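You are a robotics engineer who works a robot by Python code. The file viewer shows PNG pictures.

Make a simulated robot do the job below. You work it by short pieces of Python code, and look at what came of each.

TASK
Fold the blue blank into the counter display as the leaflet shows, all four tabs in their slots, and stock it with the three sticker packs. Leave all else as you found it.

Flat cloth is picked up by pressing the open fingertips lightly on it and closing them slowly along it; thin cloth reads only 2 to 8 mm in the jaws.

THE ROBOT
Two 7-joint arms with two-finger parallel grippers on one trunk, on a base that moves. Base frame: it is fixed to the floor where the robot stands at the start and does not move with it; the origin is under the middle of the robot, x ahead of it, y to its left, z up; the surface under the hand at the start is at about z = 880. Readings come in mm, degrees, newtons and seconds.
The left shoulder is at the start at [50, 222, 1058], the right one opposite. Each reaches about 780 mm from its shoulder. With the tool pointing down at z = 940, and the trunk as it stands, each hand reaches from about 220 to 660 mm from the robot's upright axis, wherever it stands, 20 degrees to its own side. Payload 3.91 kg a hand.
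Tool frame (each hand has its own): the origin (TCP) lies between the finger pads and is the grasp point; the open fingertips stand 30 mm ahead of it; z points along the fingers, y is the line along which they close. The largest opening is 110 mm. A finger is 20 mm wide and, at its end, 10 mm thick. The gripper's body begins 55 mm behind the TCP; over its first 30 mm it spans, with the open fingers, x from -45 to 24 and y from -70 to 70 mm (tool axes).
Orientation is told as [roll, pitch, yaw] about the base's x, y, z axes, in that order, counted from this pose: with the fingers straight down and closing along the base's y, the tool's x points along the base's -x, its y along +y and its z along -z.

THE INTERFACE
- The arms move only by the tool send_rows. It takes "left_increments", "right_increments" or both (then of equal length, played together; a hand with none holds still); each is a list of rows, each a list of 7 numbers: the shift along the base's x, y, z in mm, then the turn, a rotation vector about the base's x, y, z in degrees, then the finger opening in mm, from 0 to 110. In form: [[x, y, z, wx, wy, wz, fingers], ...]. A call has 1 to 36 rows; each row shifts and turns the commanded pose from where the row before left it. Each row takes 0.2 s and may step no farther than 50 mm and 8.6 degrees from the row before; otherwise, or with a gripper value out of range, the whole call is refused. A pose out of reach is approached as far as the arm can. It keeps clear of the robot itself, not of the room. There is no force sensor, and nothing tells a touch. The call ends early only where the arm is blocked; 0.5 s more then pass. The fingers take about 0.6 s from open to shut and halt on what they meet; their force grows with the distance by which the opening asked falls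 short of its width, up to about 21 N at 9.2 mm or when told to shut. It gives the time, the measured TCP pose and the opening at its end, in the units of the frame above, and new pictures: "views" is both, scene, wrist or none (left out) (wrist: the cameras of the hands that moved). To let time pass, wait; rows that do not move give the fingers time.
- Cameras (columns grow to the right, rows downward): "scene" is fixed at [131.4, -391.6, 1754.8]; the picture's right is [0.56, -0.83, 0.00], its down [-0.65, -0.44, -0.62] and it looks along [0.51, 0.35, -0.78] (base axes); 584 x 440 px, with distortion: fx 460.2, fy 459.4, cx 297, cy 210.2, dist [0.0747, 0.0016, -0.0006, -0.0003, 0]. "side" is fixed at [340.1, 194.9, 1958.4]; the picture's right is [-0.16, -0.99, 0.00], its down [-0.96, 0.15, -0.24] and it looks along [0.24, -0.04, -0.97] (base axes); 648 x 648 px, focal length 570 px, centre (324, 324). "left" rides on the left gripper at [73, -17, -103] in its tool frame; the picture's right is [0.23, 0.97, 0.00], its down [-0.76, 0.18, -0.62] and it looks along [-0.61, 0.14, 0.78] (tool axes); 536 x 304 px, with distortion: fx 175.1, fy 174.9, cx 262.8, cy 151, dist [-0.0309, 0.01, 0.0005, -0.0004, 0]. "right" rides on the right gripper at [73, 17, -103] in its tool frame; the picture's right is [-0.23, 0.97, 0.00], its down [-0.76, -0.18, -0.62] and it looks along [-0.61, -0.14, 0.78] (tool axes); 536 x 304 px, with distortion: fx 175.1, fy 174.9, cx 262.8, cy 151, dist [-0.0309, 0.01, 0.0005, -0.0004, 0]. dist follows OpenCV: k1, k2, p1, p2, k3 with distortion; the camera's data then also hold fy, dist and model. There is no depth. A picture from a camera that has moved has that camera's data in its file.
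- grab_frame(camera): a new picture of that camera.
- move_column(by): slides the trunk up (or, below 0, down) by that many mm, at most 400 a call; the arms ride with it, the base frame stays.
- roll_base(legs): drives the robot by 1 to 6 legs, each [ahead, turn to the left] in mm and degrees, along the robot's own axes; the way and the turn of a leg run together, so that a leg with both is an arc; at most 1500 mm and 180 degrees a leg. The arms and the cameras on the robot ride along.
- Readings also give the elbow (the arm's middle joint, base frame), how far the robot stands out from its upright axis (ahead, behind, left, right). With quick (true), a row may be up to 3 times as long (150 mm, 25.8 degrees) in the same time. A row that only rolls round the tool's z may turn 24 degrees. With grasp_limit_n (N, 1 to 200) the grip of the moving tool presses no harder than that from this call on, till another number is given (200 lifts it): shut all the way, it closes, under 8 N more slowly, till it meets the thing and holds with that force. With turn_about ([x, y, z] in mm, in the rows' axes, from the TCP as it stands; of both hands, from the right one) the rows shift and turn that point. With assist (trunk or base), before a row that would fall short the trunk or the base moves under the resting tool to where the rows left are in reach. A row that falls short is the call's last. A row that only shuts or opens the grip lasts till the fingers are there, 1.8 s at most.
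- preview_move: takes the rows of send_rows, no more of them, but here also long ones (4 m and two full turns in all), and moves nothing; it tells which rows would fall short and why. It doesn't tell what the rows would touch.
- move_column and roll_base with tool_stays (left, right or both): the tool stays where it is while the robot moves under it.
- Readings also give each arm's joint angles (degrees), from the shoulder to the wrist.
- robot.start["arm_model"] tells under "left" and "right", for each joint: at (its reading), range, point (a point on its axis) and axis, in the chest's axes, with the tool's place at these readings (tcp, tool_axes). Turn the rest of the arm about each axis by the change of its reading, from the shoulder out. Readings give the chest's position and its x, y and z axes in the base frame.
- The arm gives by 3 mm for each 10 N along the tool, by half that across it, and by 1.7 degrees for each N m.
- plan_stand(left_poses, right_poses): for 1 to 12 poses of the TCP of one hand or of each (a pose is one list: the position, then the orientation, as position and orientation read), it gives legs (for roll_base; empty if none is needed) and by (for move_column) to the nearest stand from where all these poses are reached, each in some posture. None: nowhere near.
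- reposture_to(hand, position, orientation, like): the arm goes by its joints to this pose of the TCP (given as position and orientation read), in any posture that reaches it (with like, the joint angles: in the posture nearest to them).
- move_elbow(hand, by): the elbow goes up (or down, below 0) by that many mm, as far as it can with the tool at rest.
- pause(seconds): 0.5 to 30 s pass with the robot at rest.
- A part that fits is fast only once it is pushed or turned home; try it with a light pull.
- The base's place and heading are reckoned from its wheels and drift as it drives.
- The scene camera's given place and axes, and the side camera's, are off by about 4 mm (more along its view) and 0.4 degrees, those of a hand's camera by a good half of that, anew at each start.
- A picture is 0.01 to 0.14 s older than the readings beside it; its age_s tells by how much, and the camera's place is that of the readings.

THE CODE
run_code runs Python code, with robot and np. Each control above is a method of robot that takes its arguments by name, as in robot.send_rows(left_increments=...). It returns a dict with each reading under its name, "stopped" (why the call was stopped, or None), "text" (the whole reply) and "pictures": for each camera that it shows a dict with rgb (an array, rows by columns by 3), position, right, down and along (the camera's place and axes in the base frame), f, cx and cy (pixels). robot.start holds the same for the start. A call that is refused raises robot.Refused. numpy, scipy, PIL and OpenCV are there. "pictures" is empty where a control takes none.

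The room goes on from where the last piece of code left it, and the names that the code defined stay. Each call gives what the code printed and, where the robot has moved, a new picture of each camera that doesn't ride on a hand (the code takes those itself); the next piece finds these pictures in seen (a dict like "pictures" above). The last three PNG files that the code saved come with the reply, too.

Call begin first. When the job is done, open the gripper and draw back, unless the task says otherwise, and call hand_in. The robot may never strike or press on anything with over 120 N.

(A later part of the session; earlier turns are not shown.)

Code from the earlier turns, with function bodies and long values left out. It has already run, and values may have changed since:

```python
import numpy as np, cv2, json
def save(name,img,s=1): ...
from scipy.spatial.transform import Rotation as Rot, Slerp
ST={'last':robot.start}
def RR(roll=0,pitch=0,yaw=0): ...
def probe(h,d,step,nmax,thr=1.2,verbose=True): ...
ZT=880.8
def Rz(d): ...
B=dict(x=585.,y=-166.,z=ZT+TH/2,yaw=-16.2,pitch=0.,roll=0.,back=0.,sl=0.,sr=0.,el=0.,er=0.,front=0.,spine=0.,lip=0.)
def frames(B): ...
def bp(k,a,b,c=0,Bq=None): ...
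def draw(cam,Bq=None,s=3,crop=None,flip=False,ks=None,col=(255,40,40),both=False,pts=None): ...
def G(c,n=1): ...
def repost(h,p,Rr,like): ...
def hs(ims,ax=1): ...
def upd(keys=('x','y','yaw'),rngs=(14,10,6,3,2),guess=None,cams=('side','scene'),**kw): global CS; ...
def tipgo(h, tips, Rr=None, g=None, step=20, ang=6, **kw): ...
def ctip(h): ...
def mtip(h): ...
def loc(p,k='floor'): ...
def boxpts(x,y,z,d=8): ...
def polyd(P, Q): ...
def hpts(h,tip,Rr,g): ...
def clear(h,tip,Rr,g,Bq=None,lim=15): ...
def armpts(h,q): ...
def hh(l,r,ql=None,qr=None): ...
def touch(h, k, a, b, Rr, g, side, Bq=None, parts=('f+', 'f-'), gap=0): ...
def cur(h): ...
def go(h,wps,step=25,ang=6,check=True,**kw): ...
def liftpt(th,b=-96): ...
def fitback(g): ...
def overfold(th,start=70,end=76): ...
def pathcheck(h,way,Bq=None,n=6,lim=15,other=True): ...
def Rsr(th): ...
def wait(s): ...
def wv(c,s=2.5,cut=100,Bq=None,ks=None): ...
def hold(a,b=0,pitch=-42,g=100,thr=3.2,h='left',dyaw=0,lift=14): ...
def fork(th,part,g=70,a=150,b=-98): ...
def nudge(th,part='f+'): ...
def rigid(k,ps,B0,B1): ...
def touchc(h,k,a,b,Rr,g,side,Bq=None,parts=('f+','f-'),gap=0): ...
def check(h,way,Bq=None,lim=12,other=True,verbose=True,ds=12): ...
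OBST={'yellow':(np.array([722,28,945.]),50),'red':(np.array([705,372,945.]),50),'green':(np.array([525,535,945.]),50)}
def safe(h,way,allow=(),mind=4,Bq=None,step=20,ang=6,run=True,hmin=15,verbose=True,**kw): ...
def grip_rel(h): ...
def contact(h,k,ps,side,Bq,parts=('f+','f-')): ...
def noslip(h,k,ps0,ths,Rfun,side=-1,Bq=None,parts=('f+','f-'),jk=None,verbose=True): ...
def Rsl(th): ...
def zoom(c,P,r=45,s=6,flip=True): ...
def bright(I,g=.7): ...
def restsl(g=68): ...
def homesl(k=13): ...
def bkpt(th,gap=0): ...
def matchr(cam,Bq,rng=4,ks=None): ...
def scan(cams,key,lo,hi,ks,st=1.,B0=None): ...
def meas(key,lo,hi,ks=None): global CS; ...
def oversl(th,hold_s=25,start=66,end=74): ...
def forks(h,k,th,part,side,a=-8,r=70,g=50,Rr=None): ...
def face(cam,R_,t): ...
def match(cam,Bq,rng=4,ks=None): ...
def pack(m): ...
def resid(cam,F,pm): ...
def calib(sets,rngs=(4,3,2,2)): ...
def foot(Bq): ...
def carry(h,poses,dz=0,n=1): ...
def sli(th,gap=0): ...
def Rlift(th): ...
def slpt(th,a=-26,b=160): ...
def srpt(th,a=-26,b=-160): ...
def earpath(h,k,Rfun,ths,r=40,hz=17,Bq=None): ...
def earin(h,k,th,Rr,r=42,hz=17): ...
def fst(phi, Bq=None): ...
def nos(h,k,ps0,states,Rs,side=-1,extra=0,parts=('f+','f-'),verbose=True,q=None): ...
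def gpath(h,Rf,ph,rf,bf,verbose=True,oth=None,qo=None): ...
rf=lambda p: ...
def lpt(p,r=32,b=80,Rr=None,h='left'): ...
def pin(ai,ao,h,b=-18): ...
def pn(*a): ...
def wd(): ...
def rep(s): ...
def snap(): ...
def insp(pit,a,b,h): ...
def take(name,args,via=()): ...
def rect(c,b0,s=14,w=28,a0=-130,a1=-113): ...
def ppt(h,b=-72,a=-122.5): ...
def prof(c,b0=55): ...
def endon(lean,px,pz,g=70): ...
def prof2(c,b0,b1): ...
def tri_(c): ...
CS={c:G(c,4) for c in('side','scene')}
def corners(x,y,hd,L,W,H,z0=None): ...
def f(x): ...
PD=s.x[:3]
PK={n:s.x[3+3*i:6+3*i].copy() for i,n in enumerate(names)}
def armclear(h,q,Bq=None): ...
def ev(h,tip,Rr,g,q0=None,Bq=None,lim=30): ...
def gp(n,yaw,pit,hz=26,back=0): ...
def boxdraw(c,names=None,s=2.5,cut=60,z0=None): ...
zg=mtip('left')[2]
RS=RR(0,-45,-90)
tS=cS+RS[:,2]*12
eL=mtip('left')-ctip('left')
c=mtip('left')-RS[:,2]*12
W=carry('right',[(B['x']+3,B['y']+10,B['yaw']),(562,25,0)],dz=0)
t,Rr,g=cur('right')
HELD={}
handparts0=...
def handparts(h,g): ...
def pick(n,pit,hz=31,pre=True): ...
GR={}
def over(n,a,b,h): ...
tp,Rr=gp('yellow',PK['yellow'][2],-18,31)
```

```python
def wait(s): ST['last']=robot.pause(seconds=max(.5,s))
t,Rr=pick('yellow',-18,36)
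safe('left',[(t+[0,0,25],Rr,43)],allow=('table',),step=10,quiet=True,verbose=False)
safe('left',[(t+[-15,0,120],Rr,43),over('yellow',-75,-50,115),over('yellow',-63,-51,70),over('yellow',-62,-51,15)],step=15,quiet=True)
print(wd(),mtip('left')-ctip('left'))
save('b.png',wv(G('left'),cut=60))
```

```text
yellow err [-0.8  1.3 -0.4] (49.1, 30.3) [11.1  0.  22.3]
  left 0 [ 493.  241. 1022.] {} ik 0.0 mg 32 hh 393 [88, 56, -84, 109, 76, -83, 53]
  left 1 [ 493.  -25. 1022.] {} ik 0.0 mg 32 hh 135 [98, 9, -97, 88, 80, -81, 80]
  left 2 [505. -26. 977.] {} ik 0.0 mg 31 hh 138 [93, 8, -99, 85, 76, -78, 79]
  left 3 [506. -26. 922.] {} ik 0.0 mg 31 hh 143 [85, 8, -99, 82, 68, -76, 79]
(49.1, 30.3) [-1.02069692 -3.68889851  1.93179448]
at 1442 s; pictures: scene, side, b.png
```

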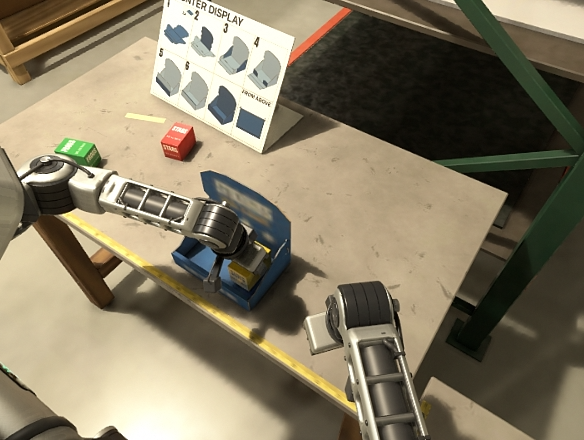

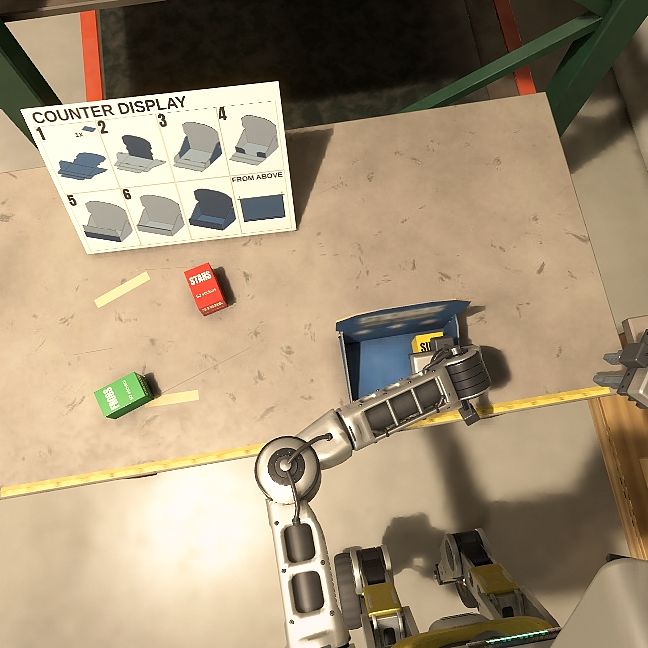

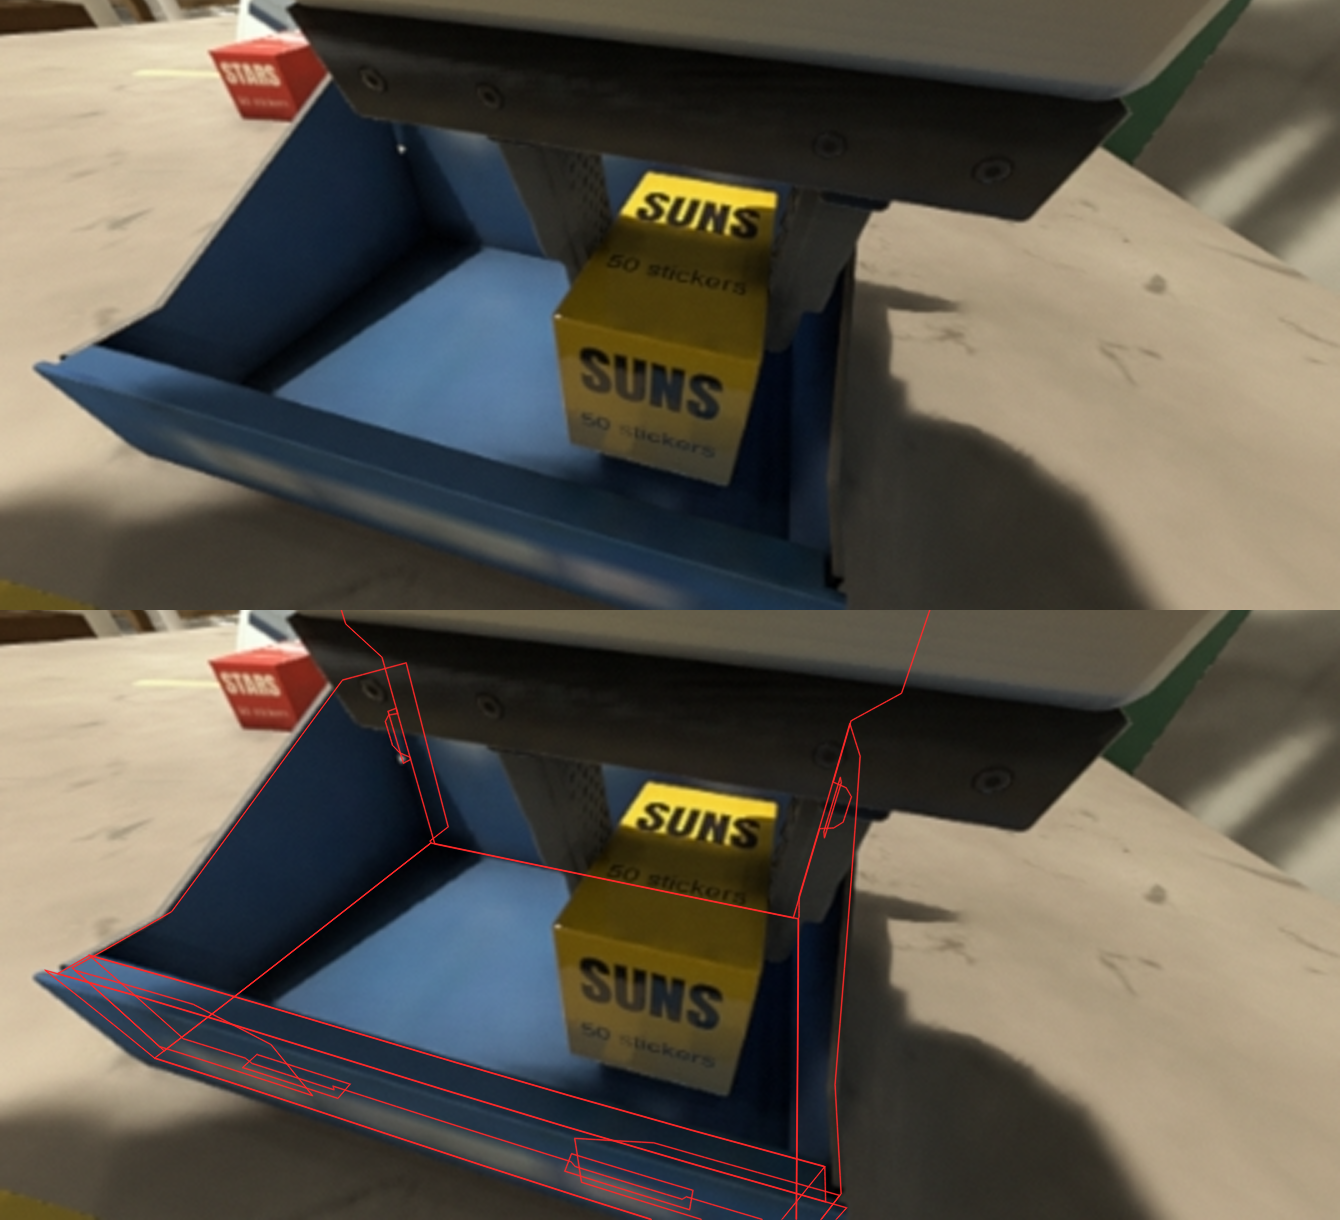

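```python
def place(n,a,b,gopen=55):
    wait(.5);eL=mtip('left')-ctip('left');p=over(n,a,b,6);tipgo('left',[(p[0]-eL,p[1],43)],step=5,quiet=True)
    eL=mtip('left')-ctip('left');p=over(n,a,b,2);tipgo('left',[(p[0]-eL,p[1],43)],step=4,quiet=True)
    probe('left',[0,0,-1],1.2,6,thr=1.3,verbose=False)
    c=mtip('left')+p[1]@GR[n][0];print(n,'down at',np.round(loc(c),1));PK[n]=np.array([c[0],c[1],B['yaw']])
    t=ctip('left')+[0,0,.8];tipgo('left',[(t,p[1],50),(t,p[1],gopen)],quiet=True);wait(.6);HELD.pop('left')
    tipgo('left',[(t+[-5,0,20],p[1],gopen),(t+[-12,0,55],p[1],gopen)],step=8,quiet=True)
def nudge(n,b1):
    c=loc(np.array([*PK[n][:2],ZT]));sg=np.sign(b1-c[1])
    Rk=frames(B)['floor'][0];Rr=Rot.from_rotvec(Rk[:,0]*sg*11,degrees=True).as_matrix()@RR(0,-10,B['yaw'])
    assert Rr[:,2]@Rk[:,1]*sg>0
    P=lambda b,h:(bp('floor',c[0],b-sg*(25+10),h),Rr,0)
    safe('left',[(P(c[1]-sg*10,80)[0],Rr,55),P(c[1]-sg*10,78),P(c[1]-sg*8,14)],step=12,quiet=True,verbose=False)
    wait(.5);eL=mtip('left')-ctip('left')
    tipgo('left',[(P(b1,14)[0]-eL,Rr,0)],step=3,quiet=True);m=loc(mtip('left'));print('pushed to',np.round(m[1]+sg*35,1))
    w=bp('floor',c[0],m[1]+sg*35,0);PK[n][:2]=w[:2]
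    tipgo('left',[(P(b1-sg*10,16)[0]-eL,Rr,0),(P(b1-sg*12,90)[0]+[-15,0,0],Rr,0)],step=10,quiet=True)
place('yellow',-62,-53)
nudge('yellow',-70)
safe('left',[(bp('floor',-130,0,130),RR(0,-15,0),76),(np.array([440,300,1020.]),RR(0,-15,20),76)],quiet=True,verbose=False)
upd(('x','y','yaw'),rngs=(4,3,2),ks=['floor','back','sl','sr','front'])
save('a.png',hs([draw(CS['side'],s=4,crop='auto',both=True,pts=corners(*PK['yellow'],*PD,z0=ZT+2.3)[1::2])],0))
```

```text
yellow down at [-61.8 -53.7   1.8]
pushed to -70.7
{'x': 564.3, 'y': 24.1, 'yaw': -0.3} [(239, 0.25), (413, 0.28)]
at 1460 s; pictures: scene, side, a.png
```

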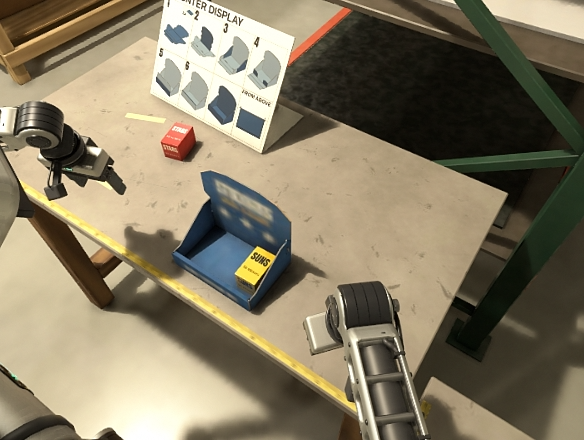

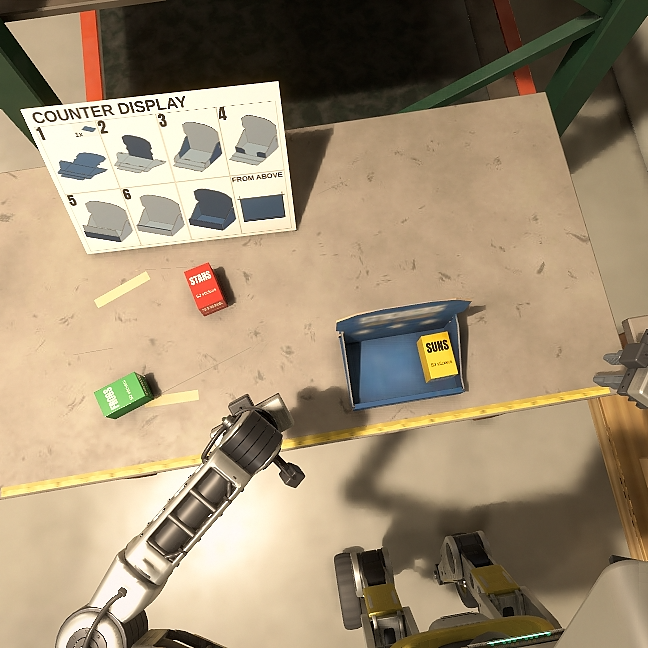

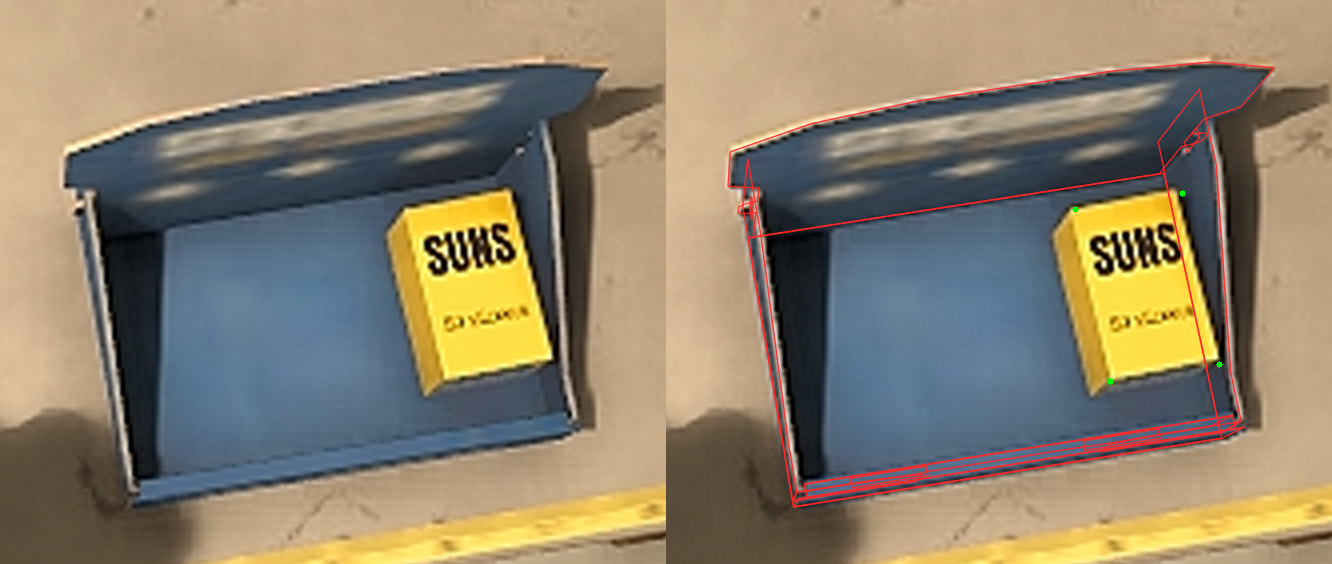

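```python
PK['yellow'][:2]=bp('floor',-61,-69,0)[:2];PK['yellow'][2]=1.8
tp,Rr=gp('green',PK['green'][2],-15,36)
safe('left',[(np.array([490,460,1000.]),RR(0,-15,80),76),(tp-Rr[:,2]*70,Rr,76),(tp-Rr[:,2]*45,Rr,76)],allow=('green',),quiet=True)
print(ST['last']['left_joint angles'])
save('b.png',boxdraw(G('left'),['green']))
```

```text
left 0 [ 490.  460. 1000.] {} ik 0.0 mg 25 hh 439 [92, 63, -94, 83, 76, -90, 99]
  left 1 [532. 521. 973.] {} ik 0.0 mg 25 hh 510 [88, 48, -95, 44, 79, -89, 107]
  left 2 [530. 527. 949.] {} ik 0.0 mg 27 hh 510 [85, 47, -94, 42, 79, -86, 106]
[80.9, 47.8, -83.0, 44.2, 71.3, -89.9, 106.2]
at 1464 s; pictures: scene, side, b.png
```

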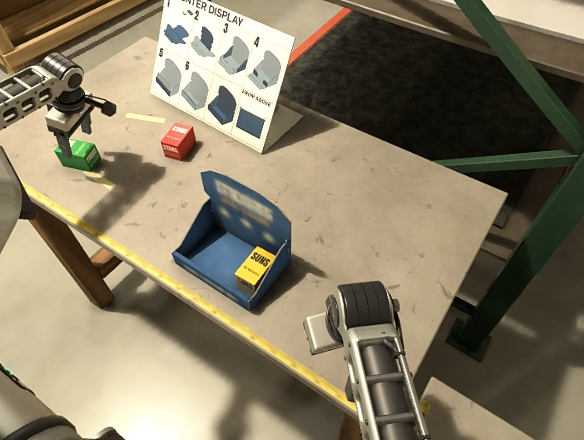

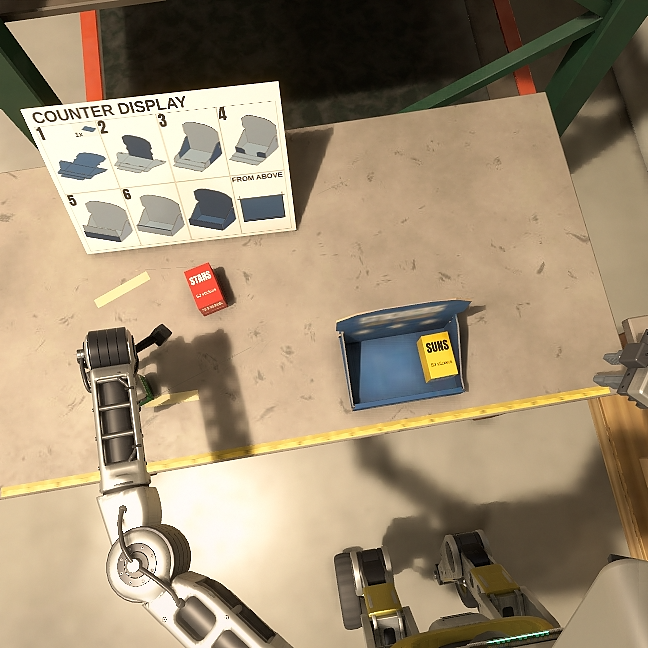

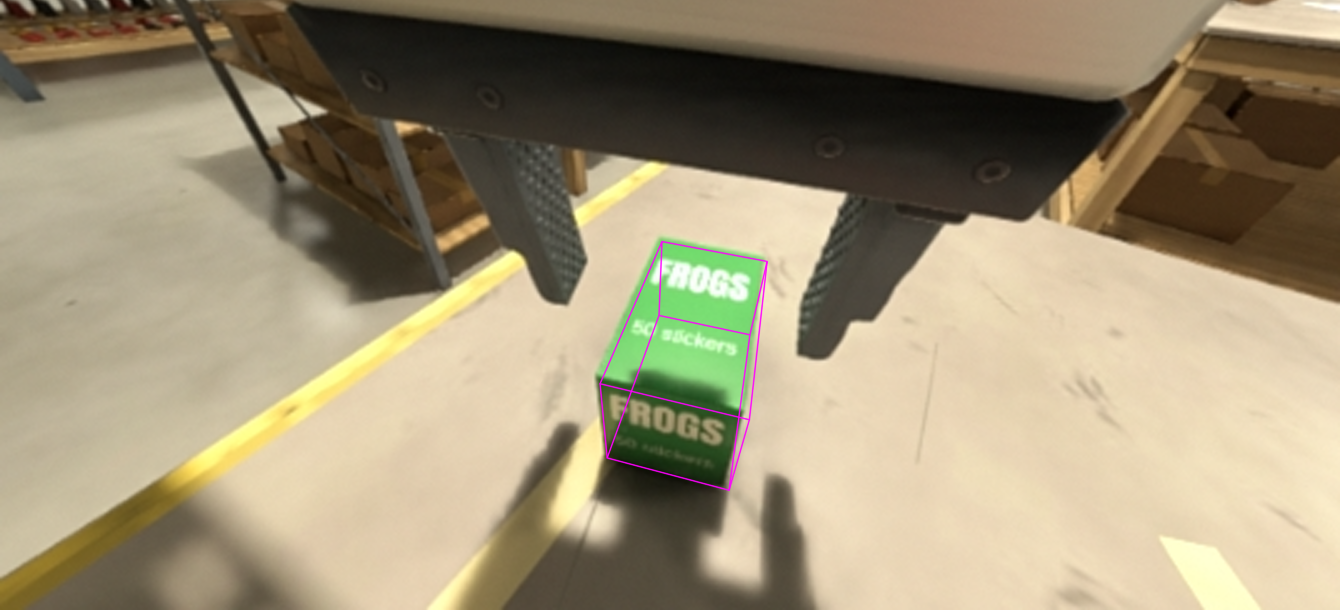

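```python
PK['green'][:2]+=Rz(109.4)[:2,:2]@[1.2,1.2]
t,Rr=pick('green',-15,36)
safe('left',[(t+[0,0,25],Rr,43)],allow=('table',),step=10,quiet=True,verbose=False)
safe('left',[(t+[-25,-50,100],RR(0,-15,85),43),(np.array([490,280,1022.]),RR(0,-15,10),43),over('green',-75,52,115),over('green',-63,52,70),over('green',-62,52,15)],step=15,quiet=True)
print(wd(),mtip('left')-ctip('left'))
save('b.png',wv(G('left'),cut=60))
```

```text
green err [ 0.4  0.2 -1.2] (49.0, 30.3) [ 9.   0.  21.6]
  left 0 [ 501.  494. 1003.] {} ik 0.0 mg 23 hh 511 [89, 61, -89, 73, 75, -92, 96]
  left 1 [ 490.  280. 1022.] {} ik 0.0 mg 24 hh 426 [94, 58, -92, 105, 80, -82, 57]
  left 2 [ 493.   76. 1021.] {} ik 0.0 mg 32 hh 233 [97, 27, -96, 98, 82, -81, 72]
  left 3 [505.  76. 976.] {} ik 0.0 mg 35 hh 235 [92, 26, -98, 95, 77, -78, 71]
  left 4 [506.  76. 921.] {} ik 0.0 mg 38 hh 242 [84, 25, -98, 93, 70, -75, 71]
(49.0, 30.3) [-1.94076642 -3.64852822  0.61355173]
at 1478 s; pictures: scene, side, b.png
```

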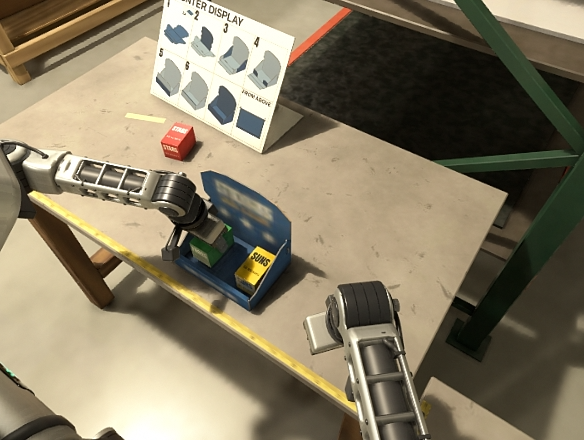

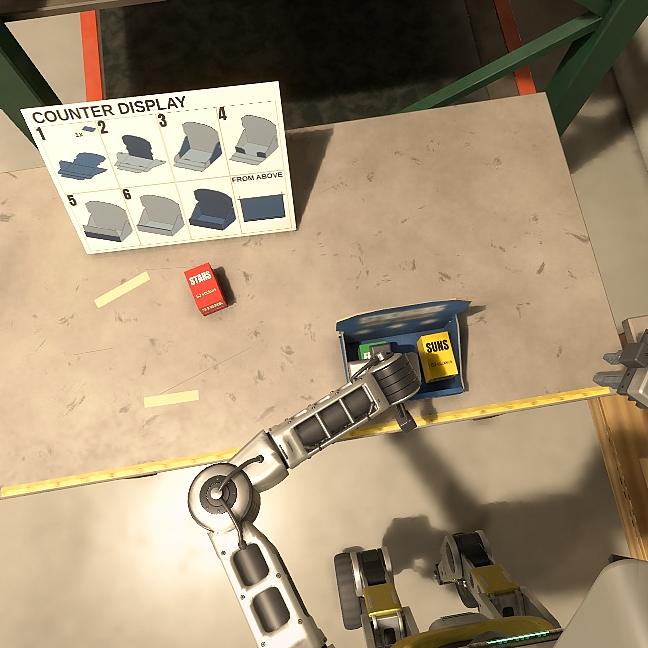

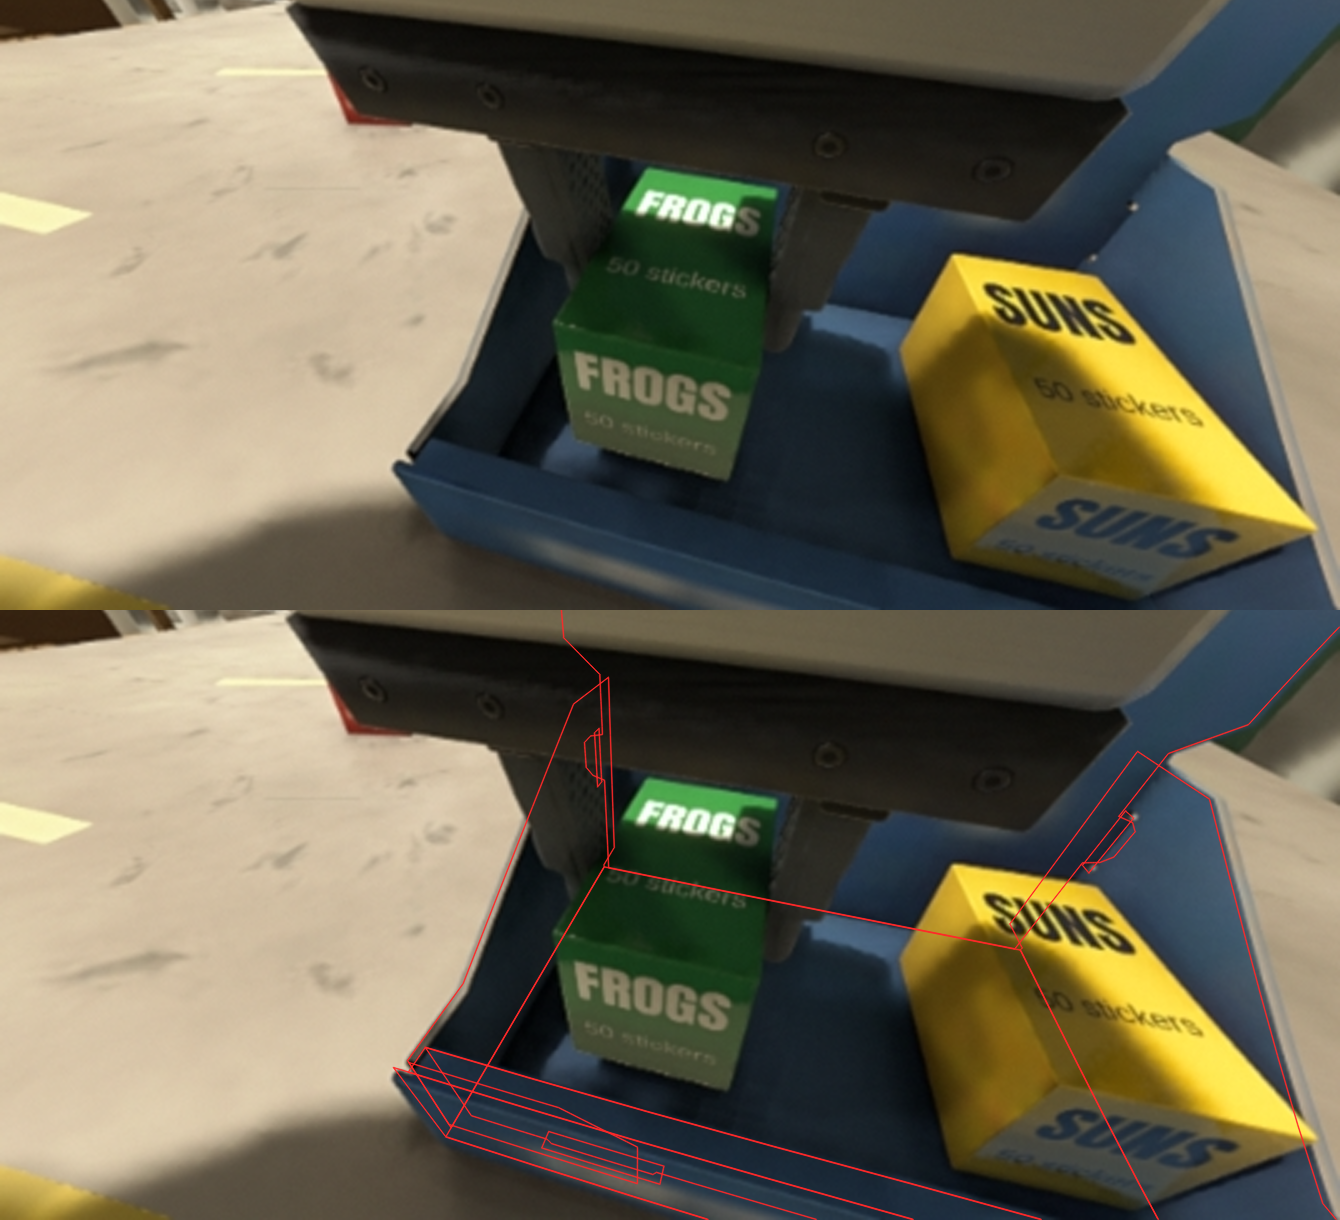

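```python
place('green',-61,53)
nudge('green',71)
tp,Rr=gp('red',PK['red'][2],-32,38)
safe('left',[(bp('floor',-130,40,130),RR(0,-15,0),76),(np.array([470,280,1020.]),RR(0,-25,10),76),(tp-Rr[:,2]*90,Rr,76),(tp-Rr[:,2]*50,Rr,76)],allow=('red',),quiet=True)
upd(('x','y','yaw'),rngs=(4,3,2),ks=['floor','back','sl','sr','front'])
save('a.png',hs([draw(CS['side'],s=4,crop='auto',both=True,pts=np.vstack([corners(*PK[n],*PD,z0=ZT+2.3)[1::2] for n in('yellow','green')]))],0))
save('b.png',boxdraw(G('left'),['red']))
```

```text
green down at [-61.3  52.4   3.4]
pushed to 69.2
  left 0 [ 434.   65. 1012.] {} ik 0.0 mg 22 hh 191 [96, 28, -96, 111, 79, -84, 84]
  left 1 [ 470.  280. 1020.] {} ik 0.0 mg 24 hh 225 [93, 65, -93, 119, 68, -78, 66]
  left 2 [666. 354. 985.] {} ik 0.0 mg 27 hh 424 [80, 43, -82, 65, 63, -63, 41]
  left 3 [687. 359. 951.] {} ik 0.0 mg 52 hh 509 [77, 37, -81, 54, 63, -58, 36]
{'x': 564.2, 'y': 24.1, 'yaw': -0.2} [(236, 0.26), (400, 0.29)]
at 1498 s; pictures: scene, side, a.png, b.png
```

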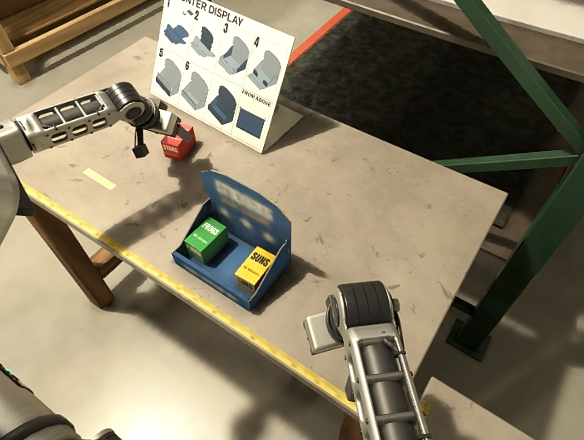

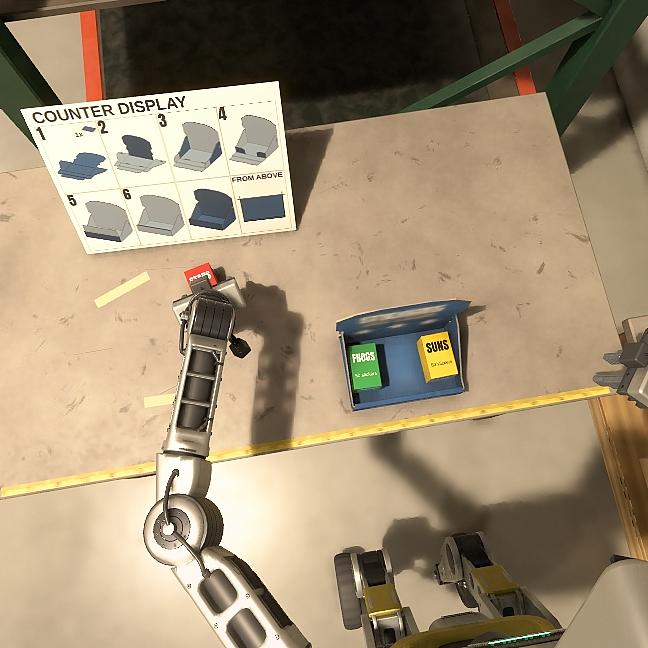

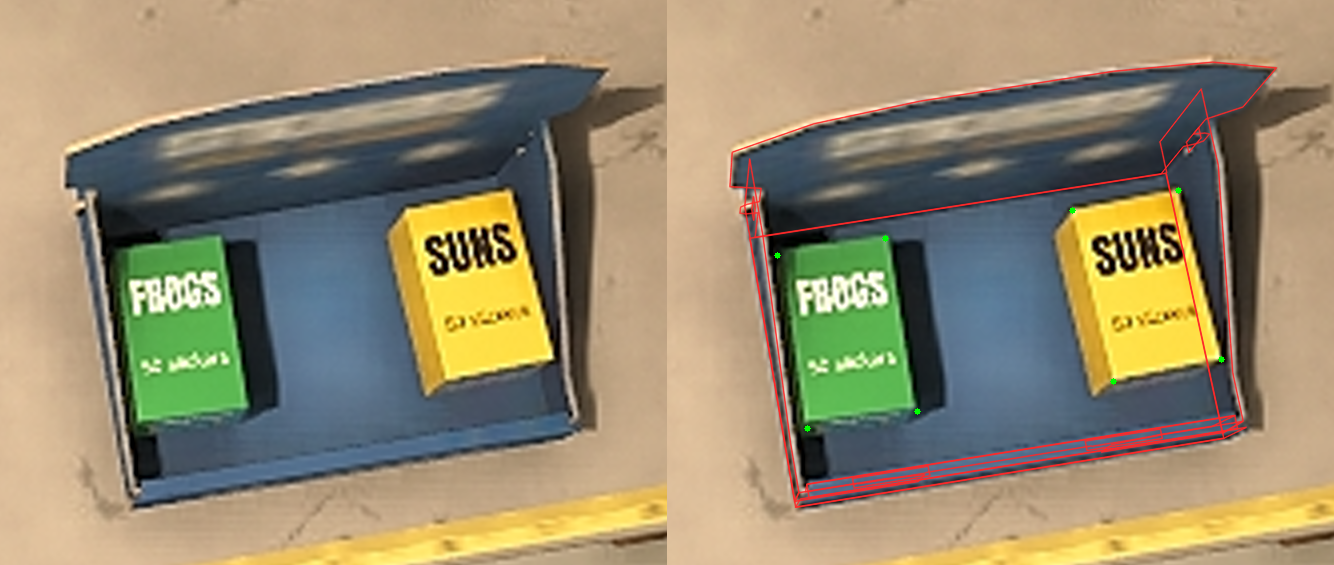

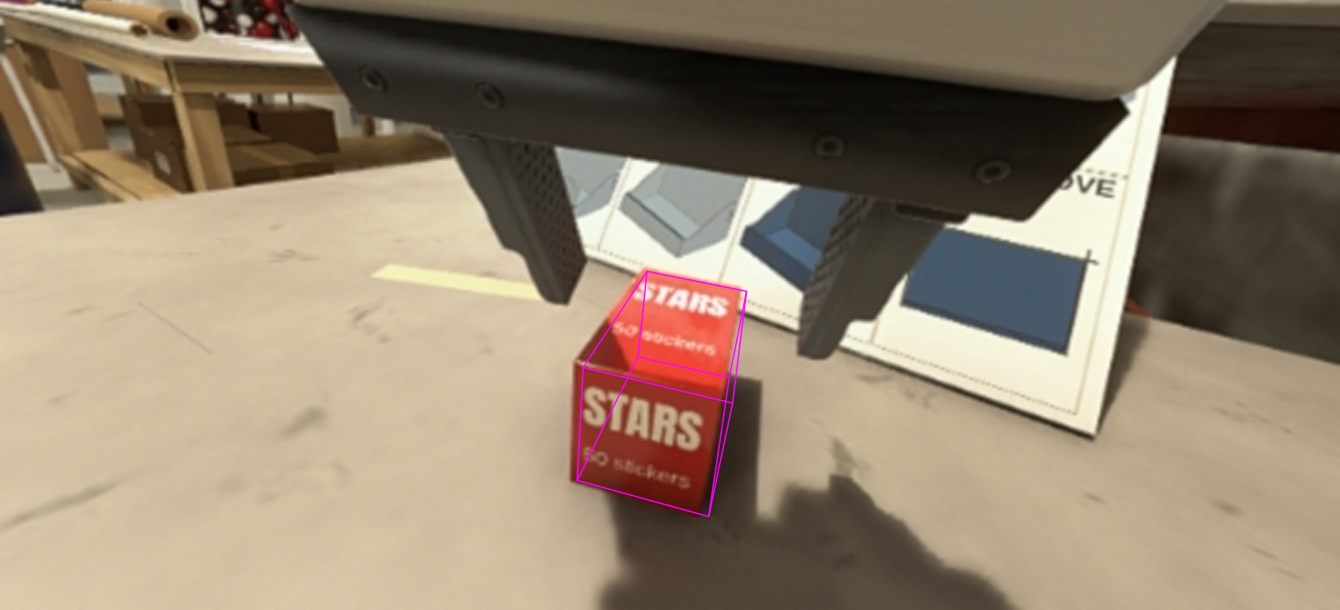

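```python
PK['green'][:2]=bp('floor',-60.5,68,0)[:2];PK['green'][2]=-1
PK['red'][:2]+=Rz(14.5)[:2,:2]@[0,2.2]
t,Rr=pick('red',-32,39)
safe('left',[(t+[-5,0,25],Rr,43)],allow=('table',),step=10,quiet=True,verbose=False)
safe('left',[(t+[-90,-40,100],Rr,43),(np.array([480,240,1025.]),RR(0,-32,3),43),over('red',-75,2,115),over('red',-62,2,62)],step=15,quiet=True)
wait(.5);eL=mtip('left')-ctip('left');p=over('red',-61,0,58);tipgo('left',[(p[0]-eL,p[1],43)],quiet=True)
print(wd(),np.round(loc(mtip('left')+p[1]@GR['red'][0]),1))
print(clear('left',*over('red',-61,0,0)[:2],54,lim=20))
save('b.png',boxdraw(G('left'),['yellow','green'],z0=ZT+2.3))
```

```text
red err [ 0.4  0.4 -0.1] (49.2, 30.3) [20.9  0.  20.6]
  left 0 [ 621.  331. 1007.] {} ik 0.0 mg 44 hh 476 [77, 50, -76, 83, 58, -71, 50]
  left 1 [ 480.  240. 1025.] {} ik 0.0 mg 21 hh 386 [80, 62, -81, 123, 57, -79, 66]
  left 2 [ 496.   26. 1026.] {} ik 0.0 mg 21 hh 180 [94, 21, -96, 106, 60, -83, 88]
  left 3 [509.  26. 973.] {} ik 0.0 mg 34 hh 183 [88, 20, -99, 102, 53, -78, 88]
(49.2, 30.3) [-61.6   1.8  59.6]
{'pack:floor': 0.1, 'pack:back': 19.9, 'pack:table': 1.9}
at 1513 s; pictures: scene, side, b.png
```

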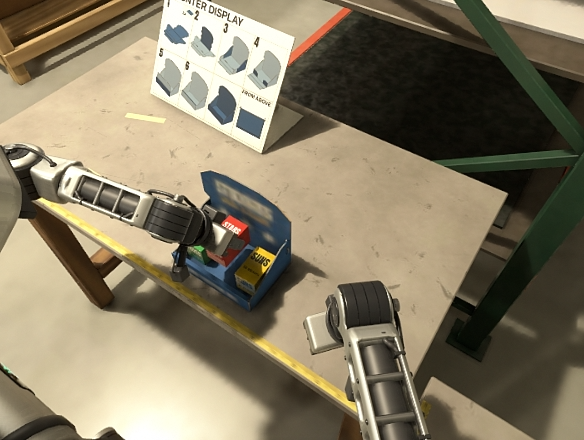

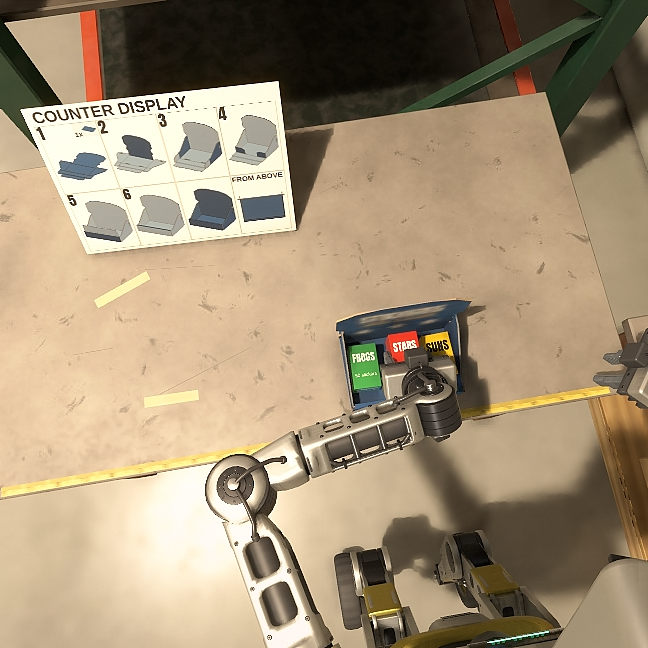

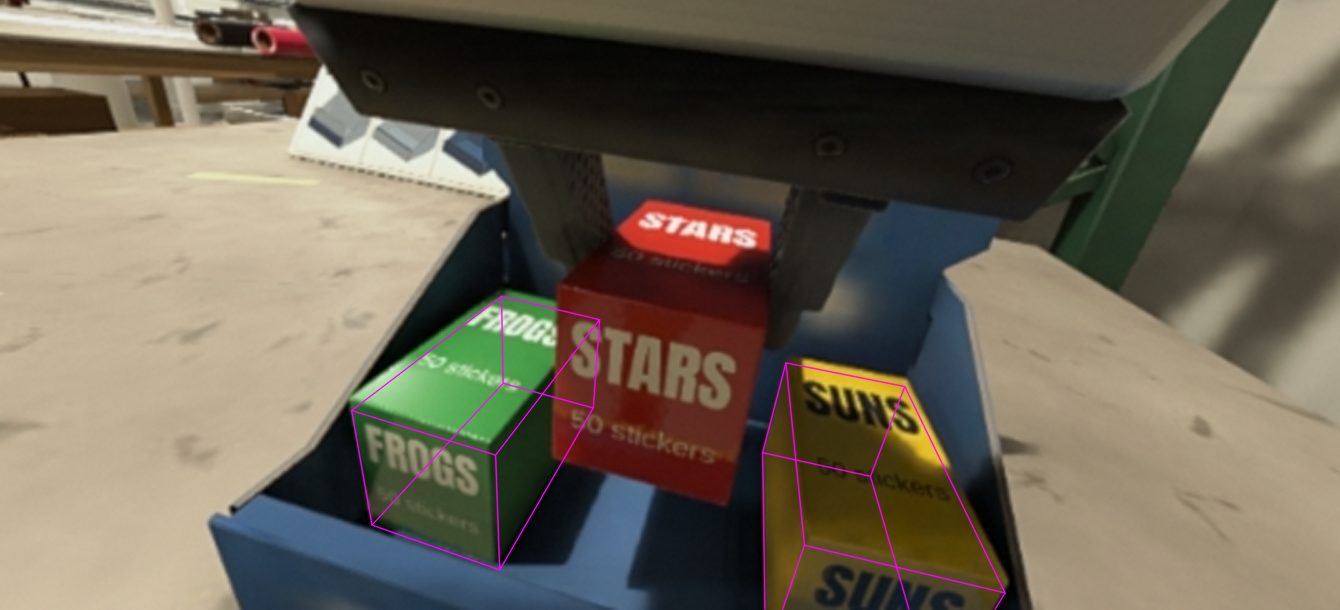

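```python
eL=mtip('left')-ctip('left');p=over('red',-61,0,35);tipgo('left',[(p[0]-eL,p[1],43)],step=6,quiet=True)
print(np.round(loc(mtip('left')+p[1]@GR['red'][0]),1))
eL=mtip('left')-ctip('left');p=over('red',-61,0,18);tipgo('left',[(p[0]-eL,p[1],43)],step=6,quiet=True)
print(np.round(loc(mtip('left')+p[1]@GR['red'][0]),1))
place('red',-61,0,gopen=55)
safe('left',[(bp('floor',-120,10,135),RR(0,-25,0),70),(np.array([420,260,1040.]),RR(0,-20,-20),90)],quiet=True,verbose=False)
upd(('x','y','yaw','back'),rngs=(4,3,2),ks=['floor','back','sl','sr','front']);print(meas('sl',84,96),meas('sr',84,96))
save('a.png',hs([draw(CS['side'],s=4,crop='auto',both=True),draw(CS['scene'],s=4,crop='auto',both=True)],0))
```

```text
[-61.4  -0.5  36.1]
[-59.7  -1.1  18.5]
red down at [-61.1   0.4   2.7]
{'x': 564.1, 'y': 24.1, 'yaw': -0.3, 'back': 89.8} [(246, 0.28), (405, 0.32)]
sl 90.0 n 15
sr 89.7 n 58
90.01156419251319 89.69425222074521
at 1525 s; pictures: scene, side, a.png
```

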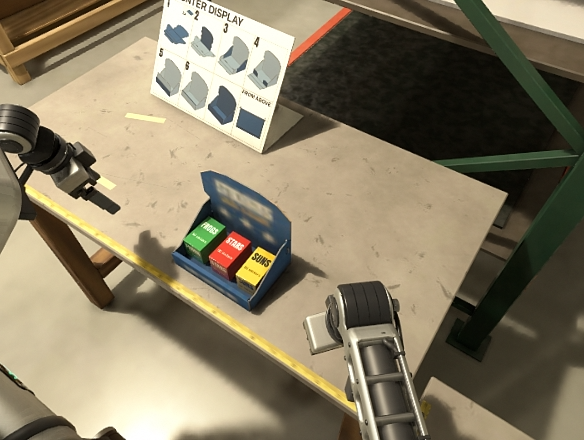

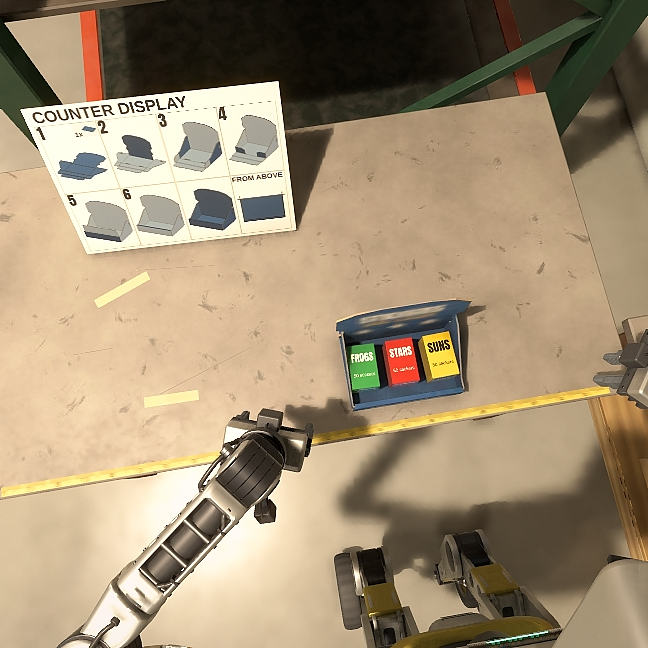

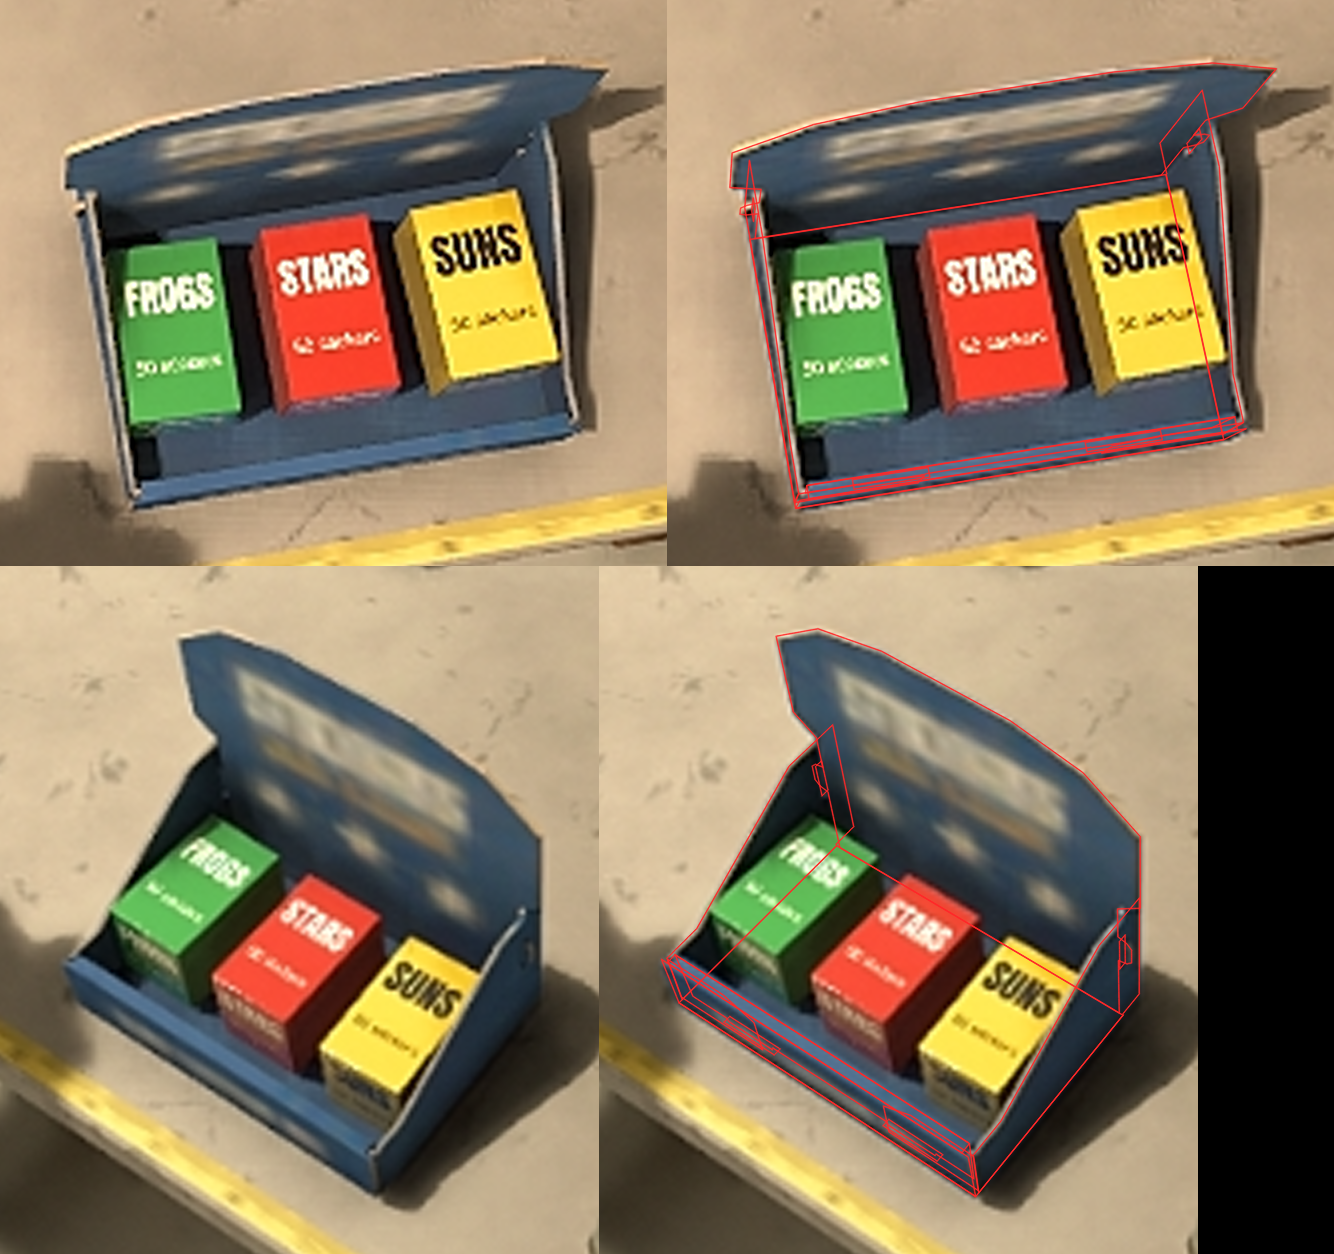

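```python
for n in PK:OBST[n]=(np.array([*PK[n][:2],ZT+56]),44)
pL=(bp('floor',-75,160,55),RR(0,-35,-60),80);pR=(bp('floor',-75,-160,55),RR(0,-35,60),80)
safe('left',[(pL[0]+[-20,40,50],pL[1],80),pL],mind=8,quiet=True,verbose=False)
safe('right',[(pR[0]+[-20,-40,50],pR[1],80),pR],mind=8,quiet=True,verbose=False)
wait(.5);cl=G('left',3);cr=G('right',3)
im1=hs([bright(zoom(cl,bp('sl',0,165,0),r=35,s=9)),bright(zoom(cr,bp('sr',0,-165,0),r=35,s=9))])
safe('right',[(pR[0]+[-20,-40,50],pR[1],80),(np.array([400,-300,1050.]),RR(0,-15,40),90)],mind=8,quiet=True,verbose=False)
safe('left',[(pL[0]+[-40,30,70],RR(0,-15,-90),20),(bp('floor',-185,110,110),RR(0,-5,-160),10),insp(-3,-175,38,60),insp(-3,-168,38,12)],mind=8,quiet=True,verbose=False)
wait(.5);c1=G('left',5)
safe('left',[insp(-3,-168,-72,12)],mind=8,quiet=True,verbose=False);wait(.5);c2=G('left',5)
save('a.png',im1);save('b.png',hs([rect(c1,55),rect(c2,-55)],0));save('c.png',hs([cv2.resize(bright(c['rgb'])[::-1,::-1][100:],None,fx=2.5,fy=2.5,interpolation=cv2.INTER_CUBIC) for c in(c1,c2)],0))
```

```text
at 1542 s; pictures: scene, side, a.png, b.png, c.png
```

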